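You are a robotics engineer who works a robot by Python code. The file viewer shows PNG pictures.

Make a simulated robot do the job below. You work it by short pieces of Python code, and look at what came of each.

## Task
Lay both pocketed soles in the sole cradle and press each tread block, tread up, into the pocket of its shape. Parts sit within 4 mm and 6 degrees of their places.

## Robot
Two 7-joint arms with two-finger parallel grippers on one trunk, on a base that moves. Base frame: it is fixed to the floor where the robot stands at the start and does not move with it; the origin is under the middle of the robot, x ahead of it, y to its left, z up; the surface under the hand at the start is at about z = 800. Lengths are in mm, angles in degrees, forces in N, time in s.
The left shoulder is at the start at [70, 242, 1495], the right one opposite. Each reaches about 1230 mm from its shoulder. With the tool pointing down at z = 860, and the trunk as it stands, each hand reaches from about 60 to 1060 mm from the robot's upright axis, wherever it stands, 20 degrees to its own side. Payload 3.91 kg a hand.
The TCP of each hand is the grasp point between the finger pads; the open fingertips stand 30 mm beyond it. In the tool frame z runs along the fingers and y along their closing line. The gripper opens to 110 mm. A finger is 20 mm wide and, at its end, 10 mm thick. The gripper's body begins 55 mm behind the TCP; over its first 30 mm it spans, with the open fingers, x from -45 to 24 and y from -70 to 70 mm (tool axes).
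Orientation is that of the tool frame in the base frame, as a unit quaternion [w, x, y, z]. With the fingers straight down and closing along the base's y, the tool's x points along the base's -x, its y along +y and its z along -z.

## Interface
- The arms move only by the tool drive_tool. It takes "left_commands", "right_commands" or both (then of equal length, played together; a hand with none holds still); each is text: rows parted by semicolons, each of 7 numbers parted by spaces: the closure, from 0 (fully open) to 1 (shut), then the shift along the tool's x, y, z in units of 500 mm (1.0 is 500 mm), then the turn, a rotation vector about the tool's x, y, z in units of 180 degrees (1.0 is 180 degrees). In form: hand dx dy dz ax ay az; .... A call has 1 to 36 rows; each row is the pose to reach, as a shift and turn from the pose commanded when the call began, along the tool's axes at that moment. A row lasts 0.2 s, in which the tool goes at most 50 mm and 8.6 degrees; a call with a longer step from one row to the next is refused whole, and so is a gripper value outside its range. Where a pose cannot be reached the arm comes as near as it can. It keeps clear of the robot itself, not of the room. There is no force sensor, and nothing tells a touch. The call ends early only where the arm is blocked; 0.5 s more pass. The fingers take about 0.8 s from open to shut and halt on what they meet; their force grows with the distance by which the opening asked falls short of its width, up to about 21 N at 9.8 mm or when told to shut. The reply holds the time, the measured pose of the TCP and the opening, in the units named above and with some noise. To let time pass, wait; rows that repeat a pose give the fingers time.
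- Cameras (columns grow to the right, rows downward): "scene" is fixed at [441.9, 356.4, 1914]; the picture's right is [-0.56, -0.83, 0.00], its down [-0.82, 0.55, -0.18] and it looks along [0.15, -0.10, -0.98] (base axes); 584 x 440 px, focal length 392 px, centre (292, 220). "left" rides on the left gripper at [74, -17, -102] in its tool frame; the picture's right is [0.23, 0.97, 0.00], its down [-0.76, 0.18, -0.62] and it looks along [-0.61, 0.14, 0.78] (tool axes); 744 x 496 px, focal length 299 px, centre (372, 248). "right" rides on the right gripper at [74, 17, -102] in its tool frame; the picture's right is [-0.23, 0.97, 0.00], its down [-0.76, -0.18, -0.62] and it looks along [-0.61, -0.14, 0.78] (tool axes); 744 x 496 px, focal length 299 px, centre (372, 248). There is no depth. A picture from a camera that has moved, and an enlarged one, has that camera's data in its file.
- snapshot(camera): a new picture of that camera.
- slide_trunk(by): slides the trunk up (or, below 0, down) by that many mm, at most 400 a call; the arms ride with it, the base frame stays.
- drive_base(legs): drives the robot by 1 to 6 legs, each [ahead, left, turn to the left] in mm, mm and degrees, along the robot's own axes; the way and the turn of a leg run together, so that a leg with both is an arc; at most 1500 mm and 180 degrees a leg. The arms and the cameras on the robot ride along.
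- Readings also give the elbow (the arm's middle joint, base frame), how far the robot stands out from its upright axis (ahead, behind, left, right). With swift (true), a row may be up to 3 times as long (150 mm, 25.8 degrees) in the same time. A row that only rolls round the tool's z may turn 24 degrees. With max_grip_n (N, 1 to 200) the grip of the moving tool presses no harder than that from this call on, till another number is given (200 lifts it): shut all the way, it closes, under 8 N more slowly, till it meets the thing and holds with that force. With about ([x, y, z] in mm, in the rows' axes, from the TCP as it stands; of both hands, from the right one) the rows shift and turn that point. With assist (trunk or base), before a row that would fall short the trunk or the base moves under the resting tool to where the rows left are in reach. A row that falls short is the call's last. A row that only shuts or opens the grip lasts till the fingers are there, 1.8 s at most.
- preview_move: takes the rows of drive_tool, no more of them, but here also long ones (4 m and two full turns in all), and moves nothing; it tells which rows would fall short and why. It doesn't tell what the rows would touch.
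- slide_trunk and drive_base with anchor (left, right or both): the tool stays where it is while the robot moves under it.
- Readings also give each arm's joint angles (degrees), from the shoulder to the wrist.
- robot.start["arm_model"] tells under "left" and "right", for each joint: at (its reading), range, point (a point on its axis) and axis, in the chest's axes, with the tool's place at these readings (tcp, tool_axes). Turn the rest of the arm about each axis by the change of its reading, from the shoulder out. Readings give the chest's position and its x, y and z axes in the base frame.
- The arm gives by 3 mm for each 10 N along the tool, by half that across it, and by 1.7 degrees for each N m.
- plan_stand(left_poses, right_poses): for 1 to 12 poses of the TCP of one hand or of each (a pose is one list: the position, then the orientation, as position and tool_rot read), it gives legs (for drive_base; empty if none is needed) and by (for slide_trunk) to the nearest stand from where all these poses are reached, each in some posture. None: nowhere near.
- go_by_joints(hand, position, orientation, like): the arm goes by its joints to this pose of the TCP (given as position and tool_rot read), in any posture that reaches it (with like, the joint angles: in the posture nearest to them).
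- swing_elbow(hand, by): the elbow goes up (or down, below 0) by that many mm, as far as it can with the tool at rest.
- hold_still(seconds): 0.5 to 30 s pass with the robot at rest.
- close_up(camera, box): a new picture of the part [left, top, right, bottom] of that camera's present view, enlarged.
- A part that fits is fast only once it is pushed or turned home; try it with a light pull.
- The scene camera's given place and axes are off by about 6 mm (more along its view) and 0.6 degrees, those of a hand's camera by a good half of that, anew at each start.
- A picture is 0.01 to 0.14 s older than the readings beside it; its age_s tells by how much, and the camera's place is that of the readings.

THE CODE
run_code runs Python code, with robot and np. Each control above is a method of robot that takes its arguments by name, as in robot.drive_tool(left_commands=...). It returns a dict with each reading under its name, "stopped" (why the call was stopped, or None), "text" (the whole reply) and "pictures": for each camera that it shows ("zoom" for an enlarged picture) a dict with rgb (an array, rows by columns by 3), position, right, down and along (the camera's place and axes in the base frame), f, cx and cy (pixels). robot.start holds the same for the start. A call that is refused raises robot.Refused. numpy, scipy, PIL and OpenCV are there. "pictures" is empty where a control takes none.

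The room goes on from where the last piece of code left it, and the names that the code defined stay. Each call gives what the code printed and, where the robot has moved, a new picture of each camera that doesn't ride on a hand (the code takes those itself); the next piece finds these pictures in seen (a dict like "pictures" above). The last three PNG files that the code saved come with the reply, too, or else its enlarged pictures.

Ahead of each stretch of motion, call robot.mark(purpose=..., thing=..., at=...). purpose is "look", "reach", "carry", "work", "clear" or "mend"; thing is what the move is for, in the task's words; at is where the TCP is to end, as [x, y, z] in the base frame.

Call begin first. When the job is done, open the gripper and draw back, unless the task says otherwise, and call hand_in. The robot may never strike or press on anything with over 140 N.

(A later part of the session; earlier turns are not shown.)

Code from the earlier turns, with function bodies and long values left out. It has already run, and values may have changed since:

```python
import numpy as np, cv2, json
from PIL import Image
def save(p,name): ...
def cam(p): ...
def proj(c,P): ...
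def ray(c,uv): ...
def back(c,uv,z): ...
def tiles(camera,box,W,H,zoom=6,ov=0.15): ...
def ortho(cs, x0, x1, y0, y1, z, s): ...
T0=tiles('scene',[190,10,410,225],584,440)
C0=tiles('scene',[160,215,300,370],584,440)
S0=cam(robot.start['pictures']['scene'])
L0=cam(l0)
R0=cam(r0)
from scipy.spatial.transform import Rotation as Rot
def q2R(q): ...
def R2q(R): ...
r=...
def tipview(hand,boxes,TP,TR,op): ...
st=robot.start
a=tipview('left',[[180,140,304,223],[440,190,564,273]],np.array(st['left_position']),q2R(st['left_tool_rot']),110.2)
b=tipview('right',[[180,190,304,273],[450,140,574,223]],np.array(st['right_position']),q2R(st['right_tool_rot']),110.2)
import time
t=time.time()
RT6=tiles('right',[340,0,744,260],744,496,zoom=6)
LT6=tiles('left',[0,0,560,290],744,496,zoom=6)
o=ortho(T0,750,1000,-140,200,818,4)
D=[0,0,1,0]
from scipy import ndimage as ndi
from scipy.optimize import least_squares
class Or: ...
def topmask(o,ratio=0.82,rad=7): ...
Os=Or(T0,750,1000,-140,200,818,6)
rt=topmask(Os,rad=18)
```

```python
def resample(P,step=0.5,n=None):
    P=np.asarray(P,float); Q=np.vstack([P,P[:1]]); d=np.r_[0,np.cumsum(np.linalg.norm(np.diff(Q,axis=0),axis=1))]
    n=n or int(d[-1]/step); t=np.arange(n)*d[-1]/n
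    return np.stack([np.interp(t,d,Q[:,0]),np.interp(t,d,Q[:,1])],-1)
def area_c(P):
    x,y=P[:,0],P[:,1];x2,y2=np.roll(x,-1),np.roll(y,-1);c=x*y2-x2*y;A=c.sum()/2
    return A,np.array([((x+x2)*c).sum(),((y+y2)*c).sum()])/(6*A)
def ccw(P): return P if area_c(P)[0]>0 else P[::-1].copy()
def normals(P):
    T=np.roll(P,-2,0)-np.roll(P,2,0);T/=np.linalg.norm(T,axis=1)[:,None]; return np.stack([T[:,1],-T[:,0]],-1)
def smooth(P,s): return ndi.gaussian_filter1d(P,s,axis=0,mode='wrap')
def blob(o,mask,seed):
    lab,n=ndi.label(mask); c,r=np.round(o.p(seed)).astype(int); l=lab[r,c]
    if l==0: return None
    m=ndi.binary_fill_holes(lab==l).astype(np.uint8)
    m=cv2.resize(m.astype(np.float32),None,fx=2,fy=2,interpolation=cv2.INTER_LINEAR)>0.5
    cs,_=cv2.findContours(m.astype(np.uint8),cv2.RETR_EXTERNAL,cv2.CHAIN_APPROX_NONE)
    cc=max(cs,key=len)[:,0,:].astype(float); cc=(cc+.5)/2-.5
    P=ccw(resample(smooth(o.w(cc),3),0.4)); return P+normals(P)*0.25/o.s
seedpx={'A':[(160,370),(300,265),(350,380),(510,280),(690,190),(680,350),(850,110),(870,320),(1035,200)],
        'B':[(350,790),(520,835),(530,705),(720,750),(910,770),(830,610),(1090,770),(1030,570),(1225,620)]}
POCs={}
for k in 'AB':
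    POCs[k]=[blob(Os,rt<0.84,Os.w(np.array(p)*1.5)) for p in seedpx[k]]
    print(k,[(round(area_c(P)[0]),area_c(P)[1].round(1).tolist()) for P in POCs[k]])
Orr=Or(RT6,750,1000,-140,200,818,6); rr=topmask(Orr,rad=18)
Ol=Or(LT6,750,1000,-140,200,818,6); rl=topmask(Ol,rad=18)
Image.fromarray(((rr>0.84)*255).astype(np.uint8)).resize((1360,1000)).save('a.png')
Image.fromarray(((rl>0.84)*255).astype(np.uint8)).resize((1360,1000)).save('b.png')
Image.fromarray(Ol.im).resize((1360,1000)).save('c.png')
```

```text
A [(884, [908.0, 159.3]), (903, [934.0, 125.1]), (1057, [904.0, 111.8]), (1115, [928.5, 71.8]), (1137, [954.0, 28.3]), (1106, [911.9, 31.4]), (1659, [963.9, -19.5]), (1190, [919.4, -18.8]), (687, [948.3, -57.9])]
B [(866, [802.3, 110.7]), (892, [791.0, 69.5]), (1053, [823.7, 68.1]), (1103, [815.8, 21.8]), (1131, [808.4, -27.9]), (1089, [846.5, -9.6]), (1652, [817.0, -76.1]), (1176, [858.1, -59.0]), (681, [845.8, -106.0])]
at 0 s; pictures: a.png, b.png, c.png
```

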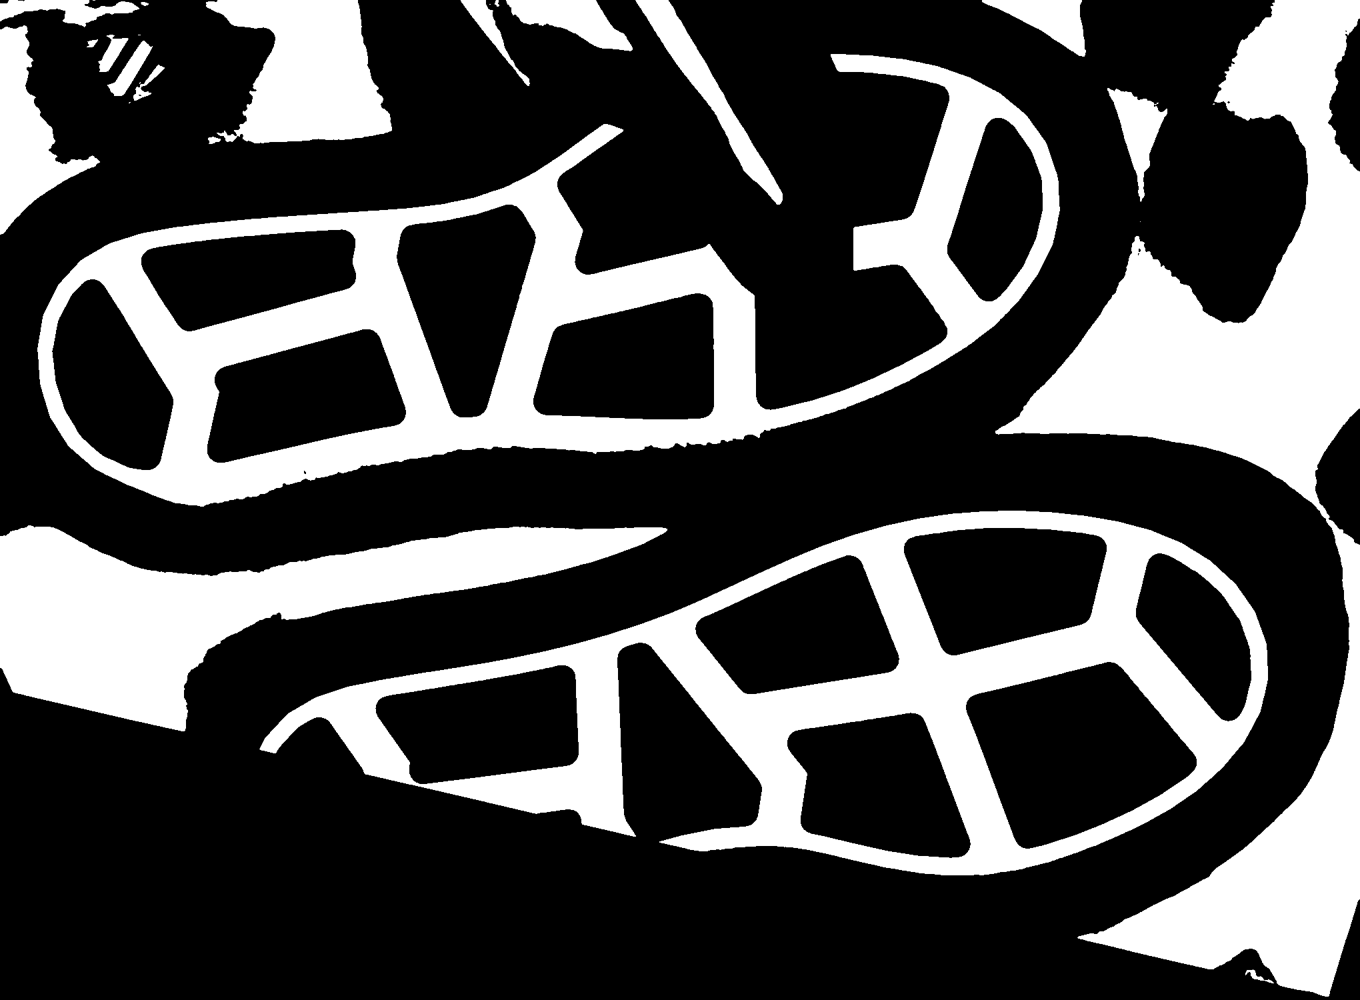

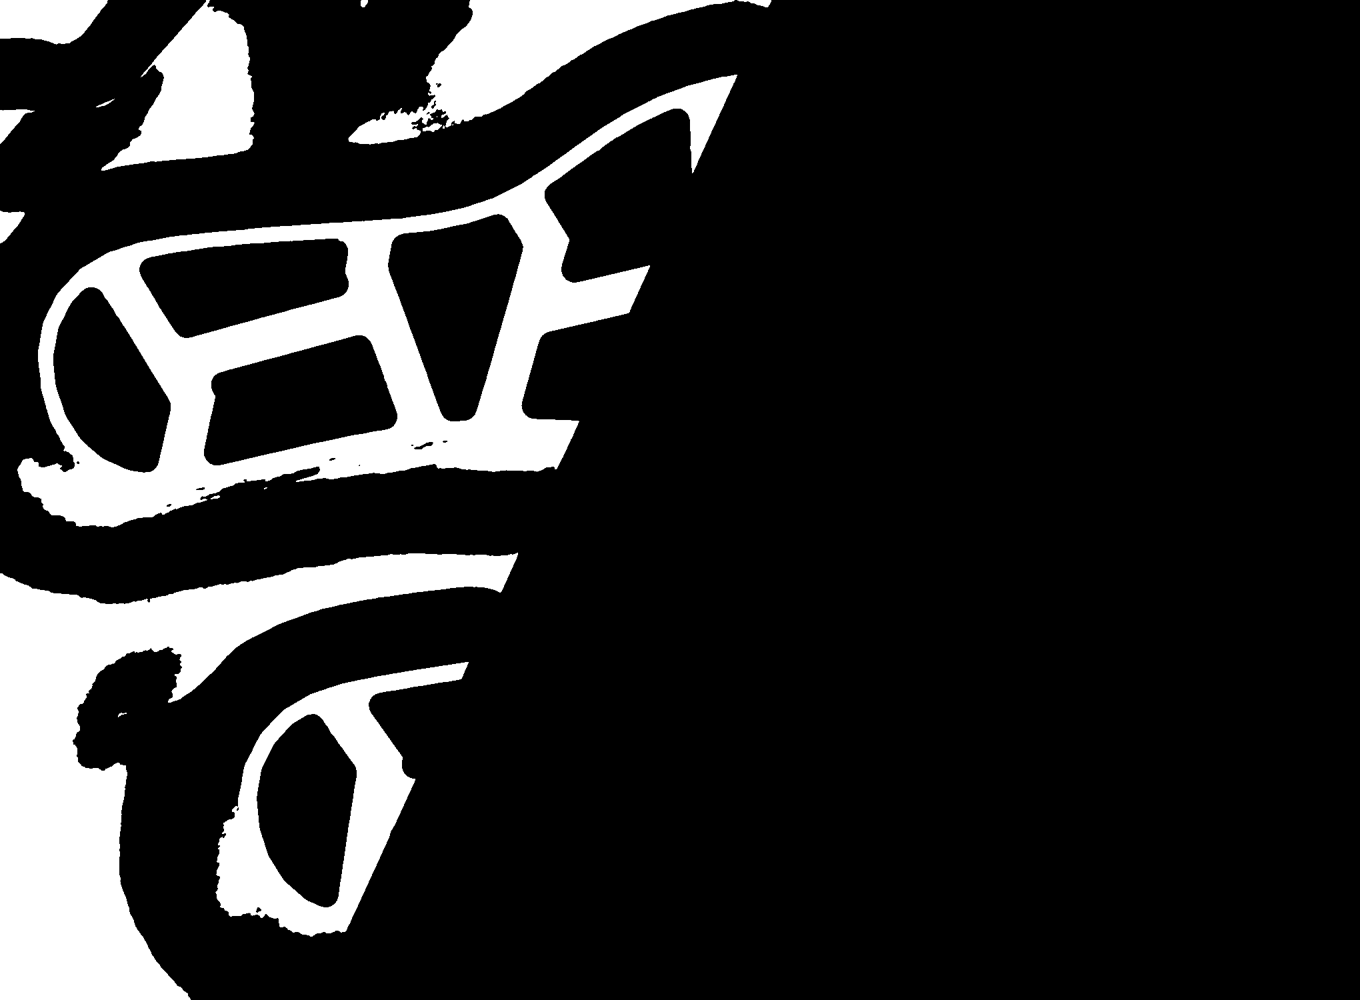

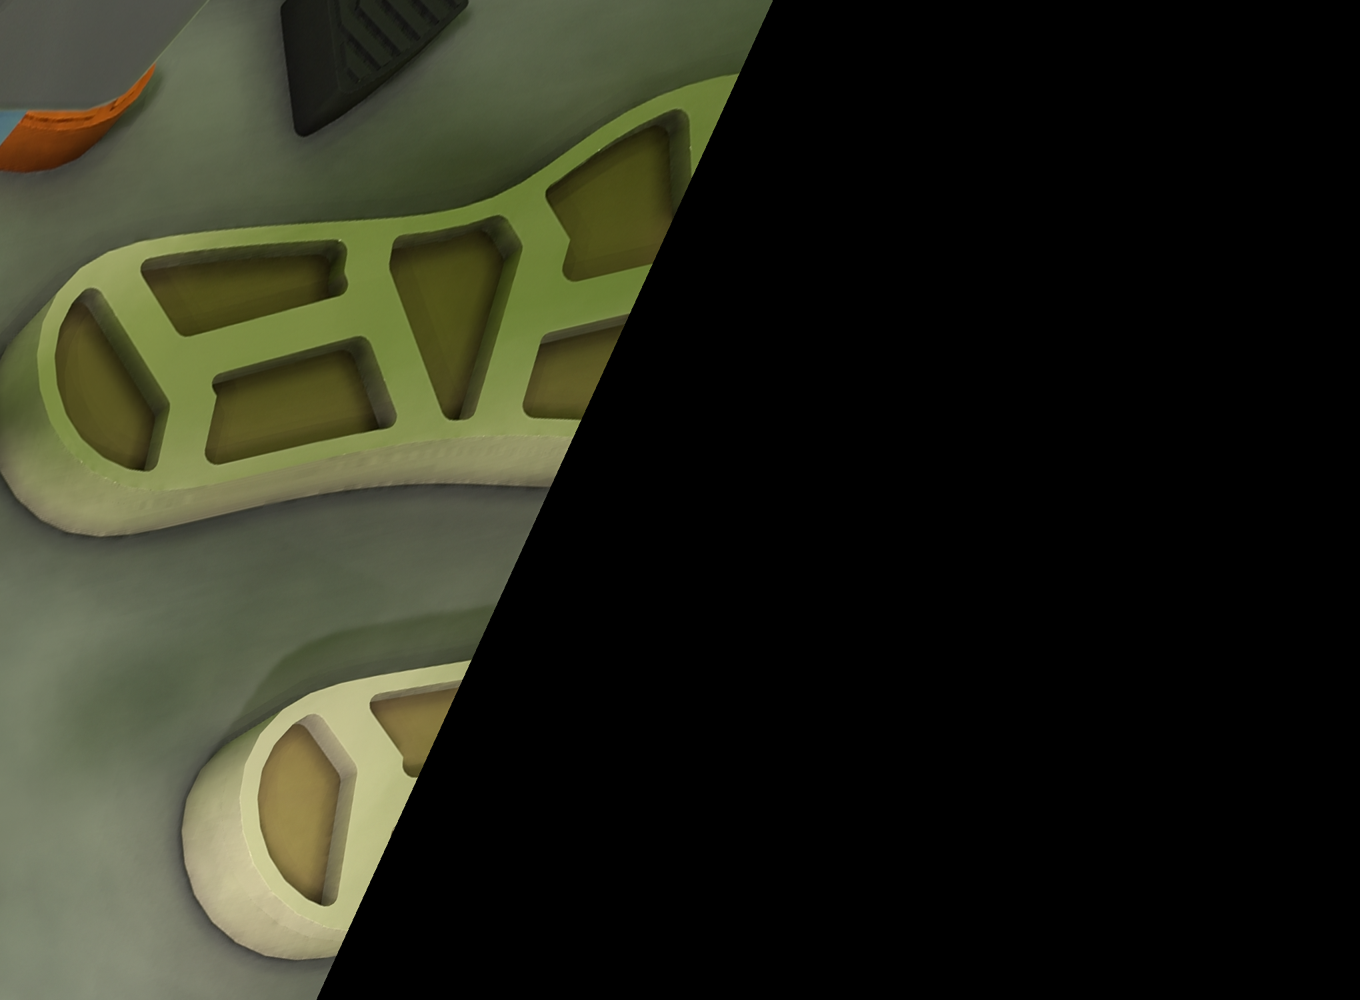

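```python
r=robot.close_up(camera='scene',box=[330,170,584,440]); save(r['pictures']['zoom'],'a.png')
r=robot.close_up(camera='scene',box=[450,230,584,330]); save(r['pictures']['zoom'],'b.png')
r=robot.close_up(camera='scene',box=[380,0,584,220]); save(r['pictures']['zoom'],'c.png')
for uv in [(403,200),(480,262),(478,275),(500,300),(420,195)]: print(uv,back(S0,uv,0).round())
```

```text
(403, 200) [ 498. -352.    0.]
(480, 262) [  40. -477.    0.]
(478, 275) [  -4. -429.    0.]
(500, 300) [-155. -442.    0.]
(420, 195) [ 471. -438.    0.]
at 0 s; pictures: a.png, b.png, c.png
```

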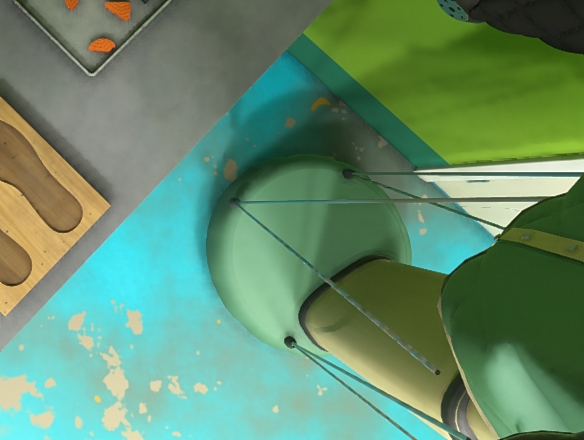

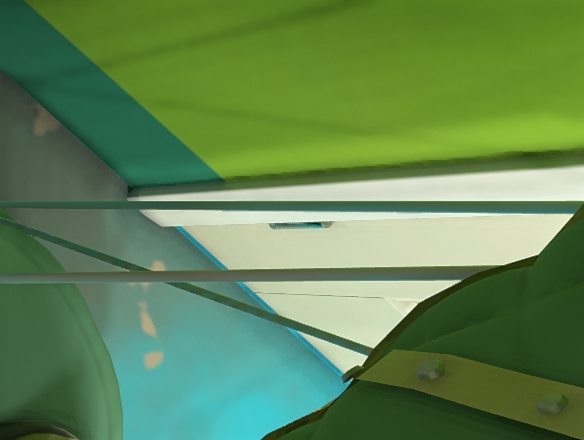

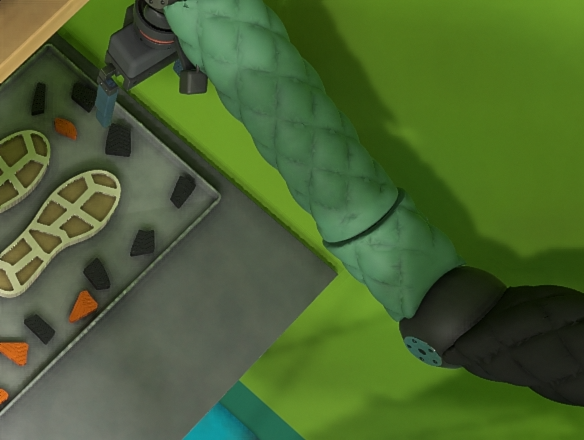

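```python
AM=robot.start['arm_model']
def fk(hand,q,chest=None,cR=None):
    m=AM[hand]; R=np.eye(3);t=np.zeros(3);pts=[]
    for i in range(7):
        p=np.array(m['point'][i]);a=np.array(m['axis'][i]);a=a/np.linalg.norm(a)
        pts.append(R@p+t)
        Ri=Rot.from_rotvec(a*np.radians(q[i]-m['at'][i])).as_matrix()
        t=R@(p-Ri@p)+t; R=R@Ri
    tcp=R@np.array(m['tcp'])+t; TR=R@np.array(m['tool_axes']).T
    chest=np.array(robot.start['chest position']) if chest is None else np.array(chest); cR=np.array(robot.start['chest axes']).T if cR is None else cR
    return chest+cR@tcp, cR@TR, chest+np.array(pts)@cR.T
for h in('left','right'):
    p,R,pts=fk(h,robot.start[h+'_joint angles']); print(p.round(1),R.round(3).tolist(),pts.round().tolist())
# table edges (= walls at the nearest)
a=back(R0,(378,300),800); b=back(R0,(744,190),800); c=back(R0,(168,0),800); e=back(L0,(650,288),800); f_=back(L0,(250,283),800)
print(a,b,c,e,f_)
u=(e-a)[:2];u/=np.linalg.norm(u); NW=np.array([u[1],-u[0]]); EW=-u
print('n',NW,'angle',np.degrees(np.arctan2(NW[1],NW[0])),[round(p[:2]@NW) for p in(a,b,e,f_)],[round(p[:2]@EW) for p in(a,c)])
print('skirting',[round(back(S0,uv,0)[:2]@EW) for uv in[(403,200),(478,274)]], 'table right edge by scene',back(S0,(460,137),800)[:2]@EW)
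def Rdown(yaw):  # yaw 0: tool x along -x, y along +y
    return Rot.from_euler('z',yaw,degrees=True).as_matrix()@np.diag([-1.,1,-1])
def ik(hand,P,R,q0,chest=None,cR=None,w=0.05,extra=None):
    rg=np.array(AM[hand]['range'])
    def f(q):
        p,r,pts=fk(hand,q,chest,cR); res=[p-P,Rot.from_matrix(r@R.T).as_rotvec()*300,w*(q-q0)]
        if extra: res.append(extra(q,pts))
        return np.concatenate(res)
    s=least_squares(f,np.clip(q0,rg[:,0]+1,rg[:,1]-1),bounds=(rg[:,0],rg[:,1])); return s.x,np.linalg.norm(s.fun[:6])
for P in ([330,-150,1000],[330,-150,960],[300,-180,960],[350,-120,950]):
    q,err=ik('right',np.array(P,float),Rdown(15),np.array([-20,3,-14,125,5,-105,15.]),extra=lambda q,pts:np.array([(q[1]-5)*0.5]))
    print(P,q.round(),round(err,1),fk('right',q)[2][3].round())
```

```text
[ 658.1  513.9 1089.5] [[-1.0, -0.0, 0.007], [-0.0, 1.0, 0.005], [-0.007, 0.005, -1.0]] [[70.0, 155.0, 1495.0], [70.0, 242.0, 1495.0], [99.0, 390.0, 1436.0], [204.0, 726.0, 1293.0], [361.0, 678.0, 1279.0], [657.0, 513.0, 1280.0], [657.0, 513.0, 1225.0]]
[ 829.4 -128.8 1048.7] [[-1.0, 0.001, 0.006], [0.001, 1.0, 0.002], [-0.006, 0.002, -1.0]] [[70.0, -156.0, 1495.0], [70.0, -243.0, 1495.0], [153.0, -247.0, 1356.0], [380.0, -248.0, 1051.0], [535.0, -211.0, 1089.0], [828.0, -129.0, 1239.0], [829.0, -129.0, 1184.0]]
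[1141.61046447 -184.83508641  800.        ] [1042.71012222  311.21586567  800.        ] [ 715.0920522  -282.36376183  800.        ] [ 863.17852459 1085.24943552  800.        ] [1016.42148318  374.98141792  800.        ]
n [0.97680343 0.21413793] angle 12.364956667233018 [1076, 1085, 1076, 1073] [425, 429]
skirting [450, 423] table right edge by scene 421.2572171140906
[330, -150, 1000] [ -15.   24.  -28.  142.   14. -115.   26.] 4.2 [ -30. -449. 1004.]
[330, -150, 960] [ -25.    5.  -16.  138.   -2. -113.    1.] 0.0 [-126. -282.  991.]
[300, -180, 960] [ -30.    5.  -12.  141.   -2. -110.   -3.] 0.0 [-169. -285. 1010.]
[350, -120, 950] [ -22.    5.  -20.  135.   -3. -113.    4.] 0.0 [ -97. -279.  981.]
at 0 s; pictures: none, as the robot has not moved
```

```python
Oc=Or(C0,395,715,370,665,818,4); Image.fromarray(Oc.im).save('a.png')
Ocl=Or(LT6,580,730,400,700,818,4.5); Image.fromarray(Ocl.im).save('b.png')
o=Or(LT6,760,860,90,180,818.5,12); o2=Or(LT6,640,760,150,260,818.5,10); Image.fromarray(np.hstack([o.im,o2.im])).save('c.png')
```

```text
at 0 s; pictures: a.png, b.png
```

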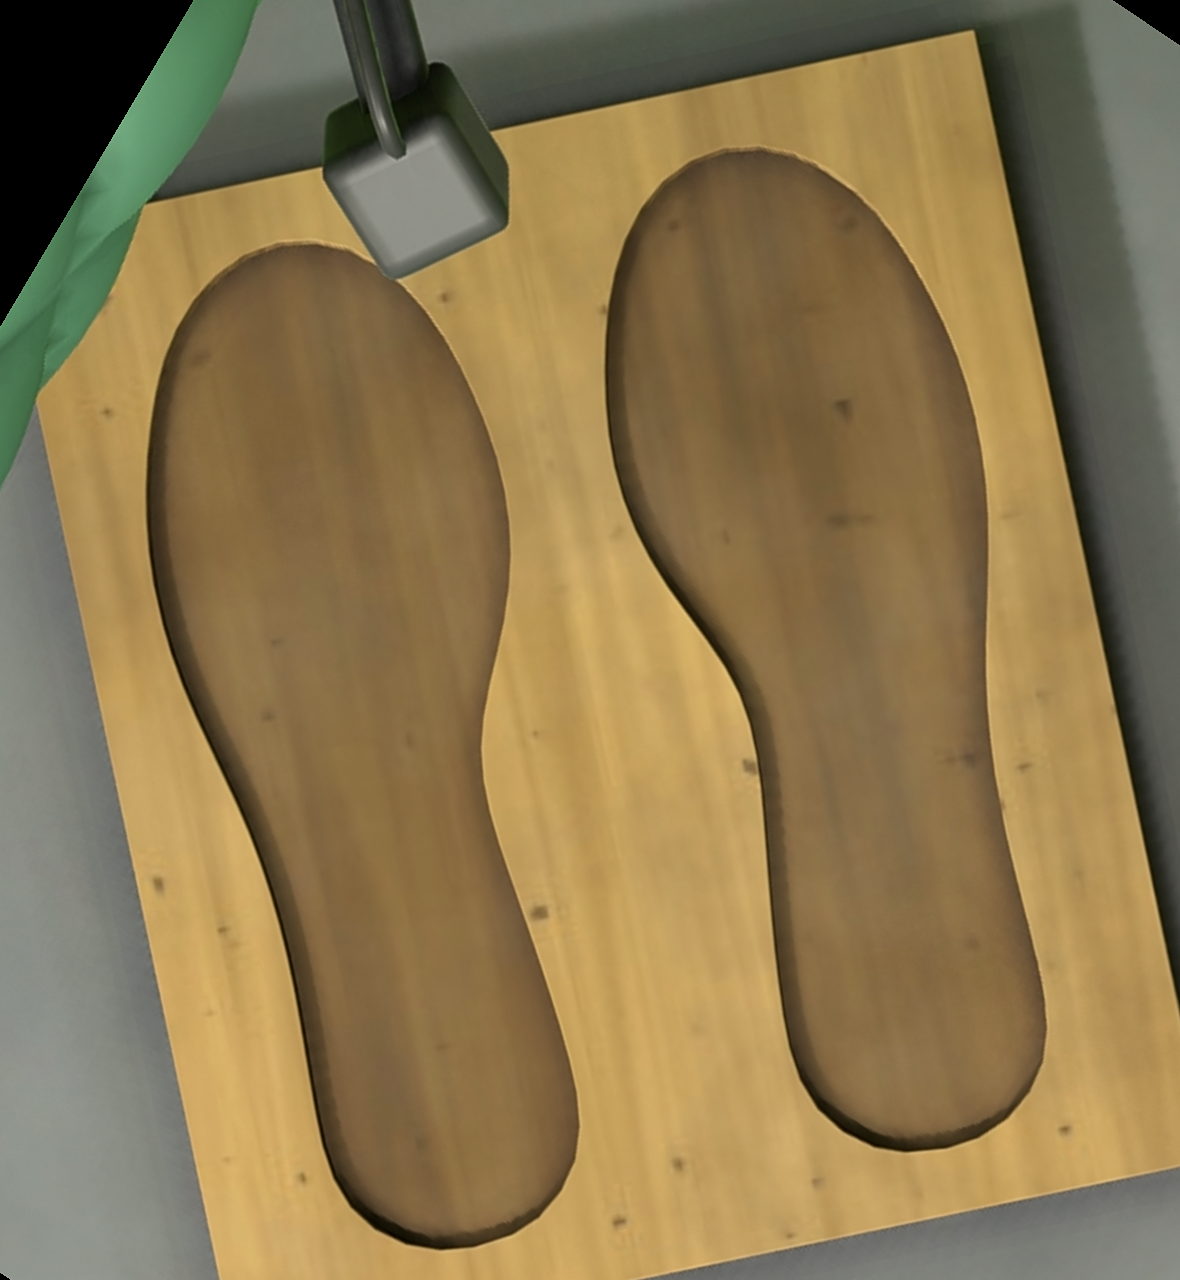

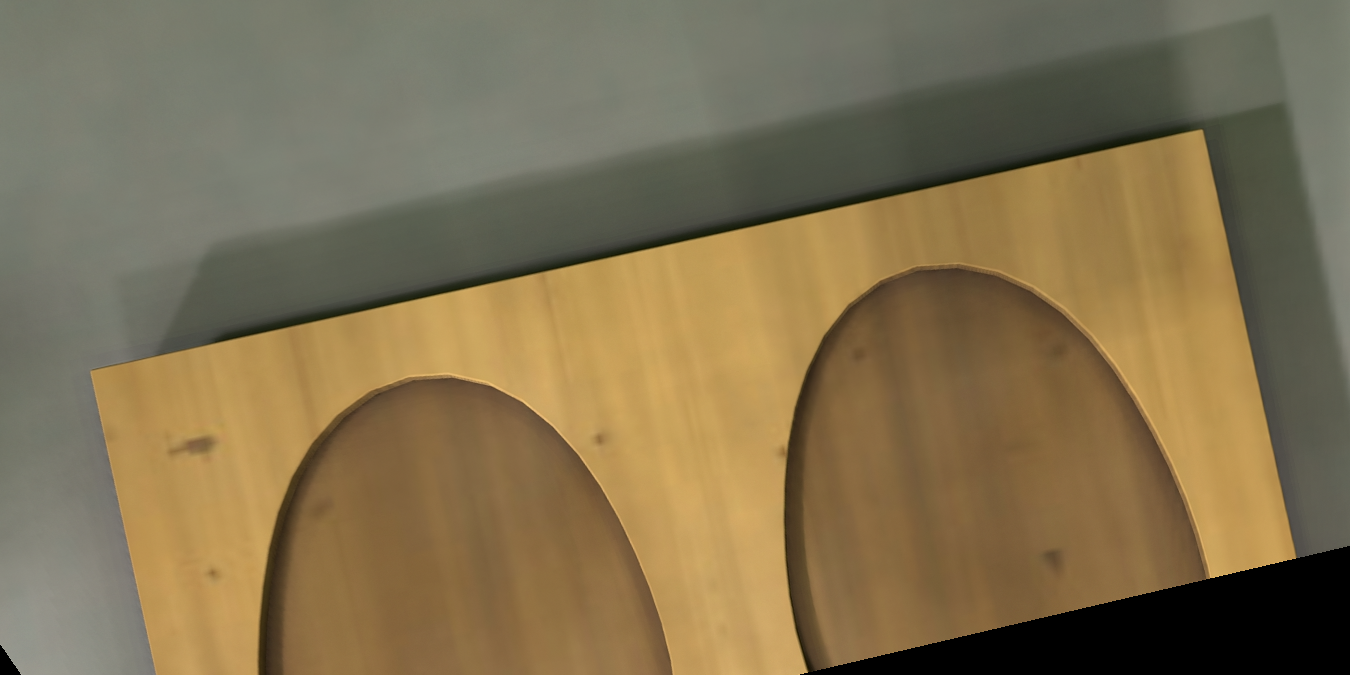

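```python
PARK=np.array([325,-165,965.]); 
qp,err=ik('right',PARK+np.array([-8,-5,7]),Rdown(8),np.array([-20,3,-14,125,5,-105,15.]),extra=lambda q,pts:np.array([(q[1]-3)*0.5]))
print(qp.round(1),err)
q0=np.array(robot.start['right_joint angles'])
for s in np.linspace(0,1,7):
    p,R,pts=fk('right',q0+(qp-q0)*s); print(p.round(),'elbow',pts[3].round(),'e_elbow',round(pts[3][:2]@EW),'e_tcp',round(p[:2]@EW),R[:,2].round(2))
```

```text
[ -27.3    3.2  -12.6  140.7   -3.2 -113.3    3.4] 0.011140883073263518
[ 829. -129. 1049.] elbow [ 380. -248. 1051.] e_elbow 324 e_tcp 303 [ 0.01  0.   -1.  ]
[ 751. -131.  999.] elbow [ 300. -251. 1005.] e_elbow 310 e_tcp 288 [ 0.01  0.   -1.  ]
[ 666. -135.  963.] elbow [ 214. -254.  973.] e_elbow 294 e_tcp 274 [ 0.  0. -1.]
[ 578. -140.  942.] elbow [ 123. -257.  956.] e_elbow 277 e_tcp 261 [ 0.  0. -1.]
[ 489. -148.  937.] elbow [  31. -260.  955.] e_elbow 260 e_tcp 250 [ 0.  0. -1.]
[ 401. -158.  947.] elbow [ -59. -262.  969.] e_elbow 244 e_tcp 240 [ 0.  0. -1.]
[ 317. -170.  972.] elbow [-146. -265.  999.] e_elbow 228 e_tcp 234 [-0.  0. -1.]
at 0 s; pictures: none, as the robot has not moved
```

```python
robot.mark(purpose='clear',thing='right hand out of the way over the tray',at=PARK.tolist())
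r=robot.go_by_joints(hand='right',position=PARK.tolist(),orientation=R2q(Rdown(8)),like=qp.tolist())
print(r['text']); last=r
```

```text
t: 5.2
left_position: [666.3, 518.1, 1081.4]
left_tool_rot: [-0.001, 0.001, 1.0, -0.001]
left_opening: 110.2
left_joint angles: [26.9, 65.1, -35.5, 105.7, 67.0, -90.2, 28.7]
left_elbow: [205.8, 725.2, 1286.9]
right_position: [325.9, -165.5, 964.4]
right_tool_rot: [0.0, -0.067, 0.998, -0.001]
right_opening: 110.1
right_joint angles: [-27.1, 3.8, -12.8, 139.9, -2.6, -112.4, 4.3]
right_elbow: [-143.8, -268.8, 997.4]
trunk travel left (down, up): [-940.0, 0.0]
robot x, y, heading: [-0.5, 1.6, -0.1]
stands out: [721.0, 270.0, 824.0, 339.0]
chest position: [5.8, 5.4, 1494.2]
chest axes: [[1.0, 0.0, -0.0039], [0.0, 1.0, -0.0035], [0.0039, 0.0035, 1.0]]
at 5 s; pictures: scene
```

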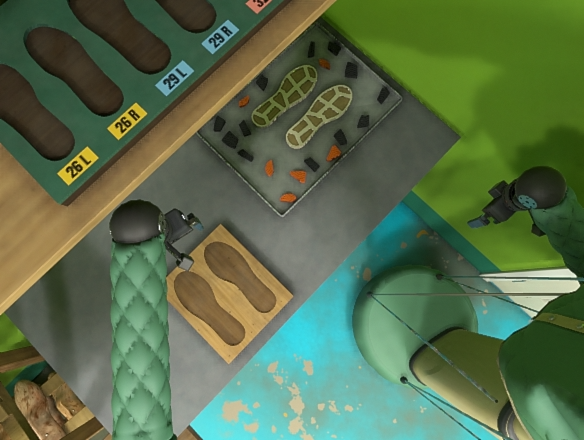

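```python
T1=tiles('scene',[190,10,410,225],584,440)
def meas(r,h='left'): return np.array(r[h+'_position'],float),q2R(r[h+'_tool_rot'])
def yaw_of(R): return np.degrees(np.arctan2(-R[1,0],-R[0,0]))
CMD={'p':np.array([666.5,518.1,1081.4]),'R':Rdown(0),'open':110.}
LOG=[]
def rows_from(poses):
    p0,R0_=CMD['p'],CMD['R']; rows=[]
    for p,R,op in poses:
        d=R0_.T@(p-p0)/500; a=Rot.from_matrix(R0_.T@R).as_rotvec()/np.pi
        rows.append(' '.join(['%.4f'%np.clip(1-op/110,0,1)]+['%.6f'%v for v in np.r_[d,a]]))
    return '; '.join(rows)
def send(poses,preview=False,**kw):
    global last
    txt=rows_from(poses)
    if preview: return robot.preview_move(left_commands=txt)['text']
    r=robot.drive_tool(left_commands=txt,**kw); last=r
    CMD['p'],CMD['R'],CMD['open']=poses[-1][0].copy(),poses[-1][1].copy(),poses[-1][2]
    p,R=meas(r); LOG.append((CMD['p'].copy(),CMD['R'].copy(),p,R,r['left_opening']))
    print('t',r['t'],'rows',len(poses),'stopped',r['stopped'],'| pos',p,'err',(p-CMD['p']).round(1),'yaw %.2f'%yaw_of(R),'roterr',np.degrees(Rot.from_matrix(R@CMD['R'].T).as_rotvec()).round(2),'open',r['left_opening'],'| q',r['left_joint angles'],'elbow',r['left_elbow'])
    if r['stopped']: print(r['text'])
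    return r
def path(vias,yaw=None,op=None,turn=(0.0,1.0),opspan=(0.0,0.7),vmax=46,wmax=8.2,rad=40,nmin=2,Rend=None):
    # smooth path from the commanded pose through vias (corners rounded); yaw is unwrapped, absolute
    P=[CMD['p']]+[np.array(v,float) for v in vias]; pts=[P[0]]
    for i in range(1,len(P)-1):
        a,b,c=P[i-1],P[i],P[i+1]; la,lc=np.linalg.norm(a-b),np.linalg.norm(c-b)
        ra=min(rad,la*(0.7 if i==1 else 0.5)); rc=min(rad,lc*(0.7 if i==len(P)-2 else 0.5))
        s=b+(a-b)/max(la,1e-6)*ra; e=b+(c-b)/max(lc,1e-6)*rc
        for t in np.linspace(0,1,20): pts.append((1-t)**2*s+2*t*(1-t)*b+t*t*e)
    pts.append(P[-1]); pts=np.array(pts)
    d=np.r_[0,np.cumsum(np.linalg.norm(np.diff(pts,axis=0),axis=1))]+np.arange(len(pts))*1e-9
    u=np.linspace(0,1,600); X=np.stack([np.interp(u*d[-1],d,pts[:,k]) for k in range(3)],-1)
    y0=CMD.get('yaw',yaw_of(CMD['R'])); yaw=y0 if yaw is None else yaw
    g=np.clip((u-turn[0])/(turn[1]-turn[0]),0,1); Y=y0+(yaw-y0)*g
    cost=np.r_[0,np.cumsum(np.maximum(np.linalg.norm(np.diff(X,axis=0),axis=1)/vmax,np.abs(np.diff(Y))/wmax))]+u*1e-9
    tot=cost[-1]; n=max(nmin,int(np.ceil(tot+1.0)))
    w=np.ones(n); w[0]=w[-1]=0.5 if n>2 else 1
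    cs=np.cumsum(w)/w.sum()*tot; o0=CMD['open']; op=o0 if op is None else op
    tilt0=Rot.from_matrix(CMD['R']@Rdown(y0).T).as_rotvec(); tilt1=np.zeros(3) if Rend is None else Rot.from_matrix(Rend@Rdown(yaw).T).as_rotvec()
    out=[]
    for c in cs:
        uu=np.interp(c,cost,u); p=np.array([np.interp(uu,u,X[:,k]) for k in range(3)])
        oo=o0+(op-o0)*np.clip((uu-opspan[0])/(opspan[1]-opspan[0]),0,1)
        out.append((p,Rot.from_rotvec(tilt0+(tilt1-tilt0)*uu).as_matrix()@Rdown(np.interp(uu,u,Y)),oo))
    return out,yaw
def go(vias,yaw=None,op=None,preview=False,grip=None,**kw):
    poses,yw=path(vias,yaw,op,**kw)
    if preview: return send(poses,preview=True)
    r=send(poses,**({'max_grip_n':grip} if grip else {})); CMD['yaw']=yw; return r
CMD['yaw']=0.
print(go([[645,45,975]],yaw=-78.5,op=84,preview=True))
```

```text
every row is in reach
at 5 s; pictures: scene, 120_zoom.png, 121_zoom.png, 122_zoom.png
```

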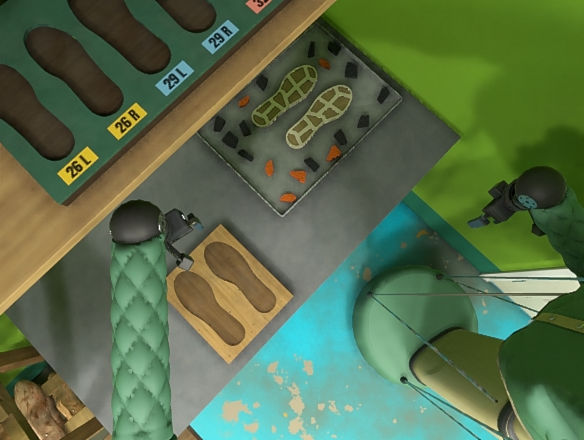

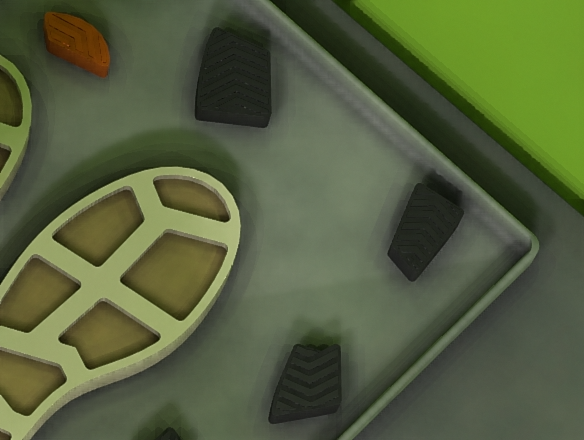

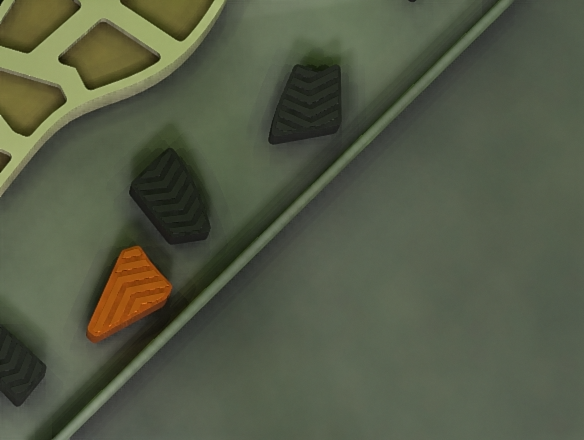

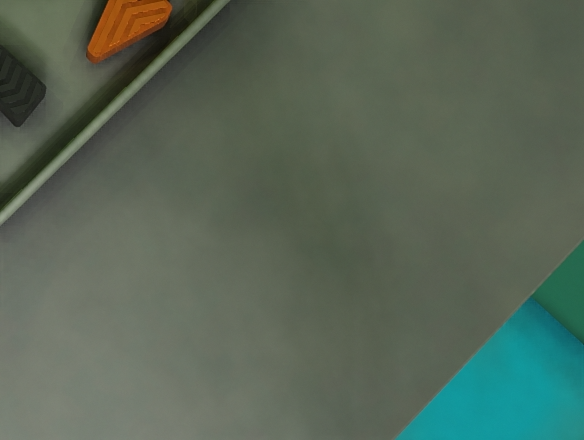

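```python
def boxes_for(c,P,margin=12):
    uv=proj(c,np.asarray(P,float)); H,W=c['rgb'].shape[:2]
    return [max(0,uv[:,0].min()-margin),max(0,uv[:,1].min()-margin),min(W,uv[:,0].max()+margin),min(H,uv[:,1].max()+margin)]
def tiles2(camera,box,zoom,W=744,H=496):
    w=int(np.ceil(W/zoom));h=int(np.ceil(H/zoom)); out=[]; ov=0.12
    nx=max(1,int(np.ceil((box[2]-box[0]-w*ov)/(w*(1-ov))))); ny=max(1,int(np.ceil((box[3]-box[1]-h*ov)/(h*(1-ov)))))
    xs=np.linspace(box[0],box[2]-w,nx) if nx>1 else [(box[0]+box[2]-w)/2]; ys=np.linspace(box[1],box[3]-h,ny) if ny>1 else [(box[1]+box[3]-h)/2]
    for x in xs:
        for y in ys:
            x0=int(np.clip(x,0,W-w));y0=int(np.clip(y,0,H-h))
            out.append(cam(robot.close_up(camera=camera,box=[x0,y0,x0+w,y0+h])['pictures']['zoom']))
    return out
V={}
def view(name,box=(0,0,744,330),zoom=3,show=True):
    c=cam(robot.snapshot(camera='left')['pictures']['left']); p,R=meas(last)
    V[name]=dict(c=c,t=tiles2('left',box,zoom) if box is not None else [c],p=p,R=R,open=last['left_opening'],cmd=(CMD['p'].copy(),CMD['R'].copy()))
    if show: Image.fromarray(c['rgb']).save('v.png')
    return V[name]
V['L0']=dict(c=L0,t=LT6,p=np.array(robot.start['left_position']),R=q2R(robot.start['left_tool_rot']),open=110.2)
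robot.mark(purpose='reach',thing='near pocketed sole',at=[645,45,975])
r=go([[645,45,975]],yaw=-78.5,op=84)
v=view('V1',zoom=4)
for k in('L0','V1'):
    v=V[k]; print(v['R'].T@(v['c']['pos']-v['p']),(v['c']['R']@v['R']).round(4).tolist())
```

```text
t 8.8 rows 12 stopped None | pos [642.9  44.6 975.2] err [-2.1 -0.4  0.2] yaw -78.39 roterr [ 0.09 -0.07  0.11] open 84.0 | q [40.3, 29.7, -65.1, 106.3, 48.3, -96.7, -14.1] elbow [398.7, 482.6, 1132.3]
[  73.5010532   -16.5        -100.45319895] [[0.2277, 0.9737, 0.001], [-0.7618, 0.1787, -0.6226], [-0.6065, 0.1411, 0.7825]]
[  75.59121244  -17.82659867 -102.53229239] [[0.2285, 0.9735, -0.0008], [-0.7613, 0.1782, -0.6234], [-0.6068, 0.143, 0.782]]
at 9 s; pictures: scene, v.png
```

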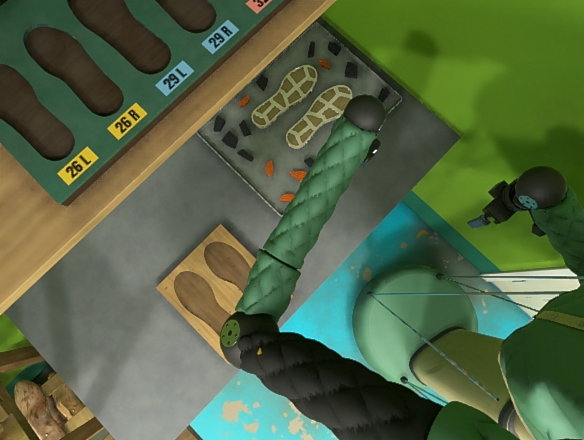

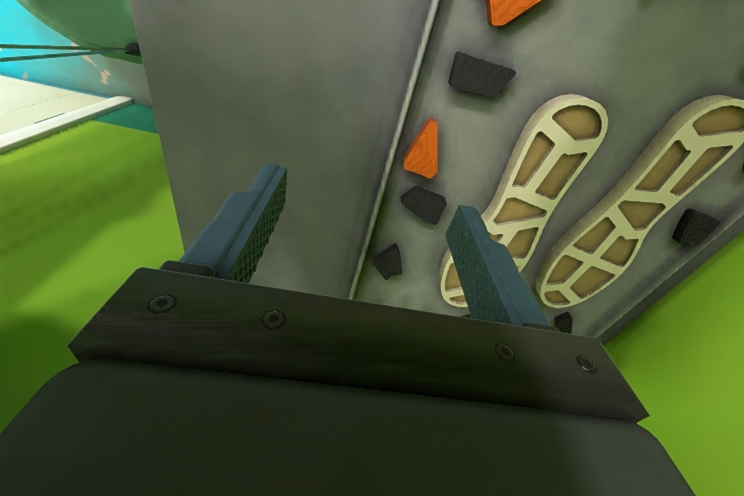

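```python
robot.mark(purpose='reach',thing='near pocketed sole',at=[815,45,975])
r=robot.drive_base(legs=[[170,0,0]]); last=r; print(r['text'])
p,R=meas(r); CMD['p']=p.copy(); CMD['yaw']=yaw_of(R); CMD['R']=Rdown(CMD['yaw'])
v=view('V2',zoom=4)
print(v['R'].T@(v['c']['pos']-v['p']),(v['c']['R']@v['R']).round(4).tolist())
```

```text
t: 11.2
left_position: [814.3, 44.7, 975.9]
left_tool_rot: [0.0, 0.632, 0.775, 0.001]
left_opening: 84.0
left_joint angles: [40.3, 29.7, -65.1, 106.3, 48.4, -96.8, -14.1]
left_elbow: [568.7, 481.4, 1132.0]
right_position: [496.7, -165.1, 964.8]
right_tool_rot: [0.0, -0.067, 0.998, -0.001]
right_opening: 110.1
right_joint angles: [-27.1, 3.7, -13.2, 140.0, -3.1, -112.5, 4.4]
right_elbow: [26.9, -268.2, 997.9]
trunk travel left (down, up): [-940.0, 0.0]
robot x, y, heading: [169.8, 0.8, 0.2]
stands out: [704.0, 270.0, 572.0, 342.0]
chest position: [179.8, 1.2, 1494.8]
chest axes: [[1.0, 0.0001, -0.0057], [-0.0001, 1.0, -0.0008], [0.0057, 0.0008, 1.0]]
[  75.25143443  -17.18487076 -100.13172241] [[0.2282, 0.9736, 0.0015], [-0.7611, 0.1793, -0.6233], [-0.6071, 0.1411, 0.7821]]
at 11 s; pictures: scene, v.png
```

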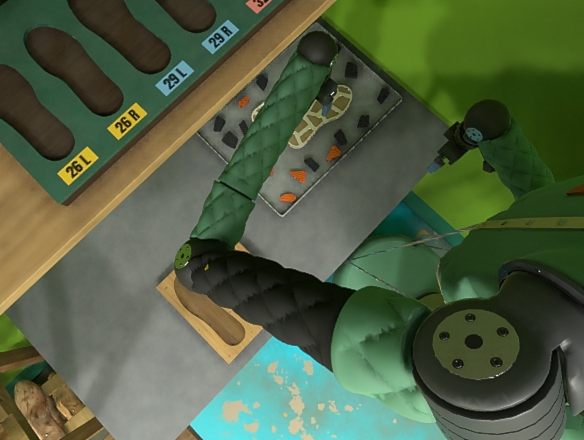

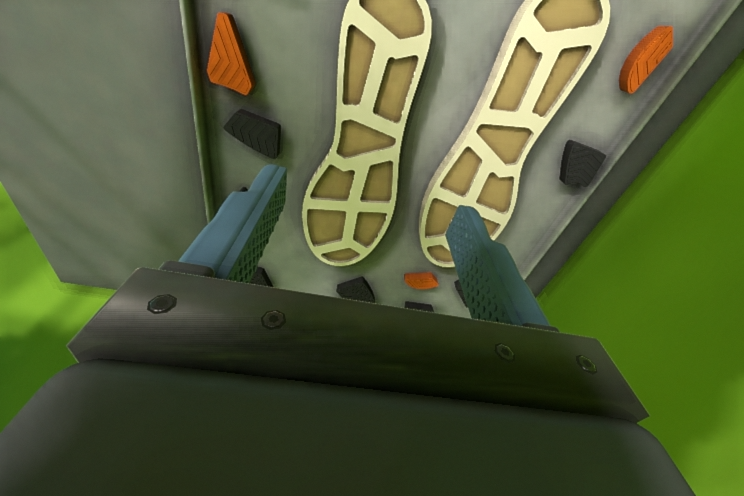

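```python
def withpose(ts,pos,R): return [dict(t,pos=np.array(pos),R=np.array(R)) for t in ts]
def rot2(a):
    a=np.radians(a); return np.array([[np.cos(a),-np.sin(a)],[np.sin(a),np.cos(a)]])
def xf(P,pose): return np.asarray(P)@rot2(pose[2]).T+np.asarray(pose[:2])
def ixf(P,pose): return (np.asarray(P)-np.asarray(pose[:2]))@rot2(pose[2])
def rigid(A,B,scale=False):
    a=A-A.mean(0);b=B-B.mean(0); s=(a[:,0]*b[:,1]-a[:,1]*b[:,0]).sum(); c=(a*b).sum(); ang=np.degrees(np.arctan2(s,c))
    k=np.hypot(s,c)/(a*a).sum() if scale else 1
    return np.r_[B.mean(0)-k*rot2(ang)@A.mean(0),ang],k
def pockets_in(ts,polys,z,sc=5,shift=(0,0),tol=0.1,thr=0.84,dbg=None):
    allp=np.vstack(polys); lo=allp.min(0)-30; hi=allp.max(0)+30
    o=Or(ts,lo[0],hi[0],lo[1],hi[1],z,sc); m=topmask(o,rad=18)<thr; out={}
    for i,P in enumerate(polys):
        A,c=area_c(P); Q=blob(o,m,c+np.array(shift))
        if Q is None: continue
        a,cq=area_c(Q)
        if abs(a/A-1)>tol: continue
        from scipy.spatial import cKDTree
        d=cKDTree((P-c)*np.sqrt(a/A)).query(Q-cq)[0]
        if d.max()<1.3: out[i]=Q
    if dbg:
        im=o.im.copy()
        for Q in out.values(): o.draw(im,Q,(255,0,0))
        Image.fromarray(im).save(dbg)
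    return out
V['R0']=dict(c=R0,t=RT6,p=np.array(robot.start['right_position']),R=q2R(robot.start['right_tool_rot']))
V['S']=dict(c=S0,t=T1)
OBS=[]; CONT={}
for name in('S','L0','R0','V1','V2'):
    for k in 'AB':
        got=pockets_in(V[name]['t'],POCs[k],818,shift=(0,0) if name=='S' else (-3,10))
        CONT[name,k]={i:proj(V[name]['c'],np.c_[Q,np.full(len(Q),818.)]) for i,Q in got.items()}
        print(name,k,{i:(area_c(Q)[1]-area_c(POCs[k][i])[1]).round(1).tolist() for i,Q in got.items()})
        for i,Q in got.items(): OBS.append((name,k,i,proj(V[name]['c'],np.r_[area_c(Q)[1],818])))
Image.fromarray(Or(V['V2']['t'],680,1030,-170,130,818,3).im).save('a.png')
```

```text
S A {0: [0.0, 0.0], 1: [-0.0, 0.0], 2: [-0.0, -0.0], 3: [0.0, 0.0], 4: [0.0, 0.0], 6: [0.0, -0.0], 7: [-0.0, -0.1], 8: [0.0, -0.0]}
S B {0: [-0.0, -0.0], 1: [0.0, 0.0], 2: [-0.0, 0.0], 3: [-0.0, 0.0], 4: [0.0, -0.0], 5: [0.0, 0.0], 6: [0.0, 0.0], 7: [0.0, -0.0], 8: [-0.0, -0.0]}
L0 A {0: [-4.6, 13.5], 1: [-4.5, 13.9], 2: [-4.4, 13.5], 3: [-4.3, 14.0]}
L0 B {0: [-4.5, 12.4]}
R0 A {0: [-3.3, 13.2], 1: [-2.5, 12.8], 2: [-3.3, 12.1], 3: [-2.5, 11.4], 5: [-2.9, 10.3], 8: [-1.4, 8.5]}
R0 B {2: [-5.2, 10.3], 4: [-5.2, 8.1], 5: [-4.4, 8.8], 6: [-4.9, 7.3], 7: [-3.9, 7.9], 8: [-4.1, 6.8]}
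V1 A {1: [-0.8, 12.0], 2: [-1.4, 11.5], 3: [-0.8, 11.1], 4: [-0.2, 10.6], 5: [-1.2, 10.4], 6: [0.1, 10.0], 7: [-0.9, 9.7], 8: [-0.2, 9.4]}
V1 B {0: [-3.3, 10.5], 1: [-3.6, 9.9], 3: [-2.9, 9.6]}
V2 A {3: [-4.2, 10.9], 4: [-3.7, 10.8], 5: [-4.3, 10.5]}
V2 B {1: [-5.3, 9.7], 3: [-5.0, 9.9], 4: [-4.7, 9.5], 5: [-4.5, 9.9], 6: [-4.3, 9.5], 7: [-4.2, 9.8], 8: [-4.1, 9.6]}
at 11 s; pictures: a.png
```

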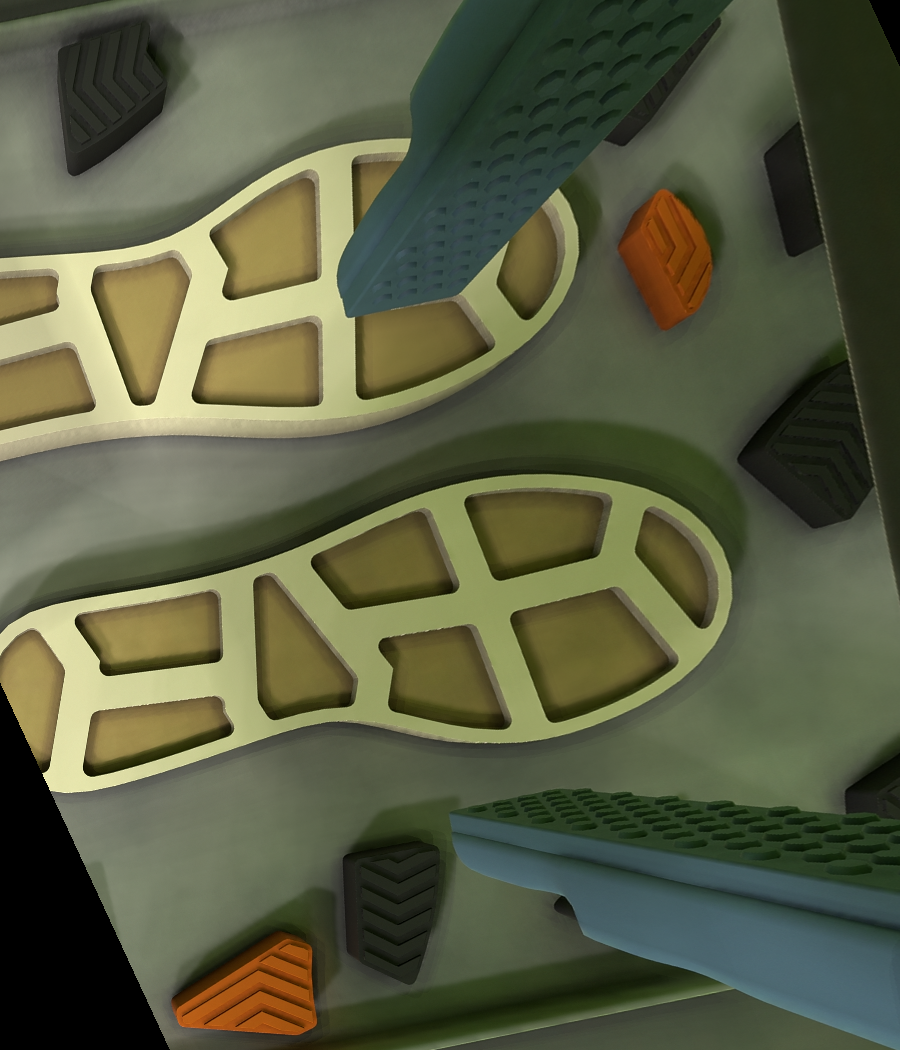

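```python
def crop(ts,c,box,s):
    us=box[0]+(np.arange(int((box[2]-box[0])*s))+.5)/s; vs=box[1]+(np.arange(int((box[3]-box[1])*s))+.5)/s
    U,Vv=np.meshgrid(us,vs); acc=np.zeros(U.shape+(3,));ws=np.zeros(U.shape)
    for t in ts:
        u=((U-c['cx'])/c['f']*t['f']+t['cx']-.5).astype(np.float32); v=((Vv-c['cy'])/c['f']*t['f']+t['cy']-.5).astype(np.float32); H,W=t['rgb'].shape[:2]
        w=np.clip(np.minimum(np.minimum(u,W-1-u),np.minimum(v,H-1-v)),0,40); acc+=cv2.remap(t['rgb'],u,v,cv2.INTER_CUBIC)*w[...,None]; ws+=w
    return (acc/np.maximum(ws,1e-6)[...,None]).astype(np.uint8)
def gam(im,g=0.7): return (255*(im/255.)**g).astype(np.uint8)
F84=[cam(robot.close_up(camera='left',box=b)['pictures']['zoom']) for b in([215,145,339,228],[410,190,534,273])]
c=V['V2']['c']
ims=[crop(LT6,L0,[225,150,275,210],10),crop(LT6,L0,[455,200,505,260],10),crop(F84,c,[255,155,305,215],10),crop(F84,c,[435,195,485,255],10)]
Image.fromarray(gam(np.vstack([np.hstack(ims[:2]),np.hstack(ims[2:])]))).save('a.png')
print(L0['f'],LT6[0]['f'],LT6[0]['cx'],LT6[1]['cx'],LT6[1]['cy'],F84[0]['f'],F84[0]['cx'],F84[0]['cy'])
```

```text
298.8 1785.8 2223.0 2223.0 1069.7 1785.8 939.7 615.5
at 11 s; pictures: a.png
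```

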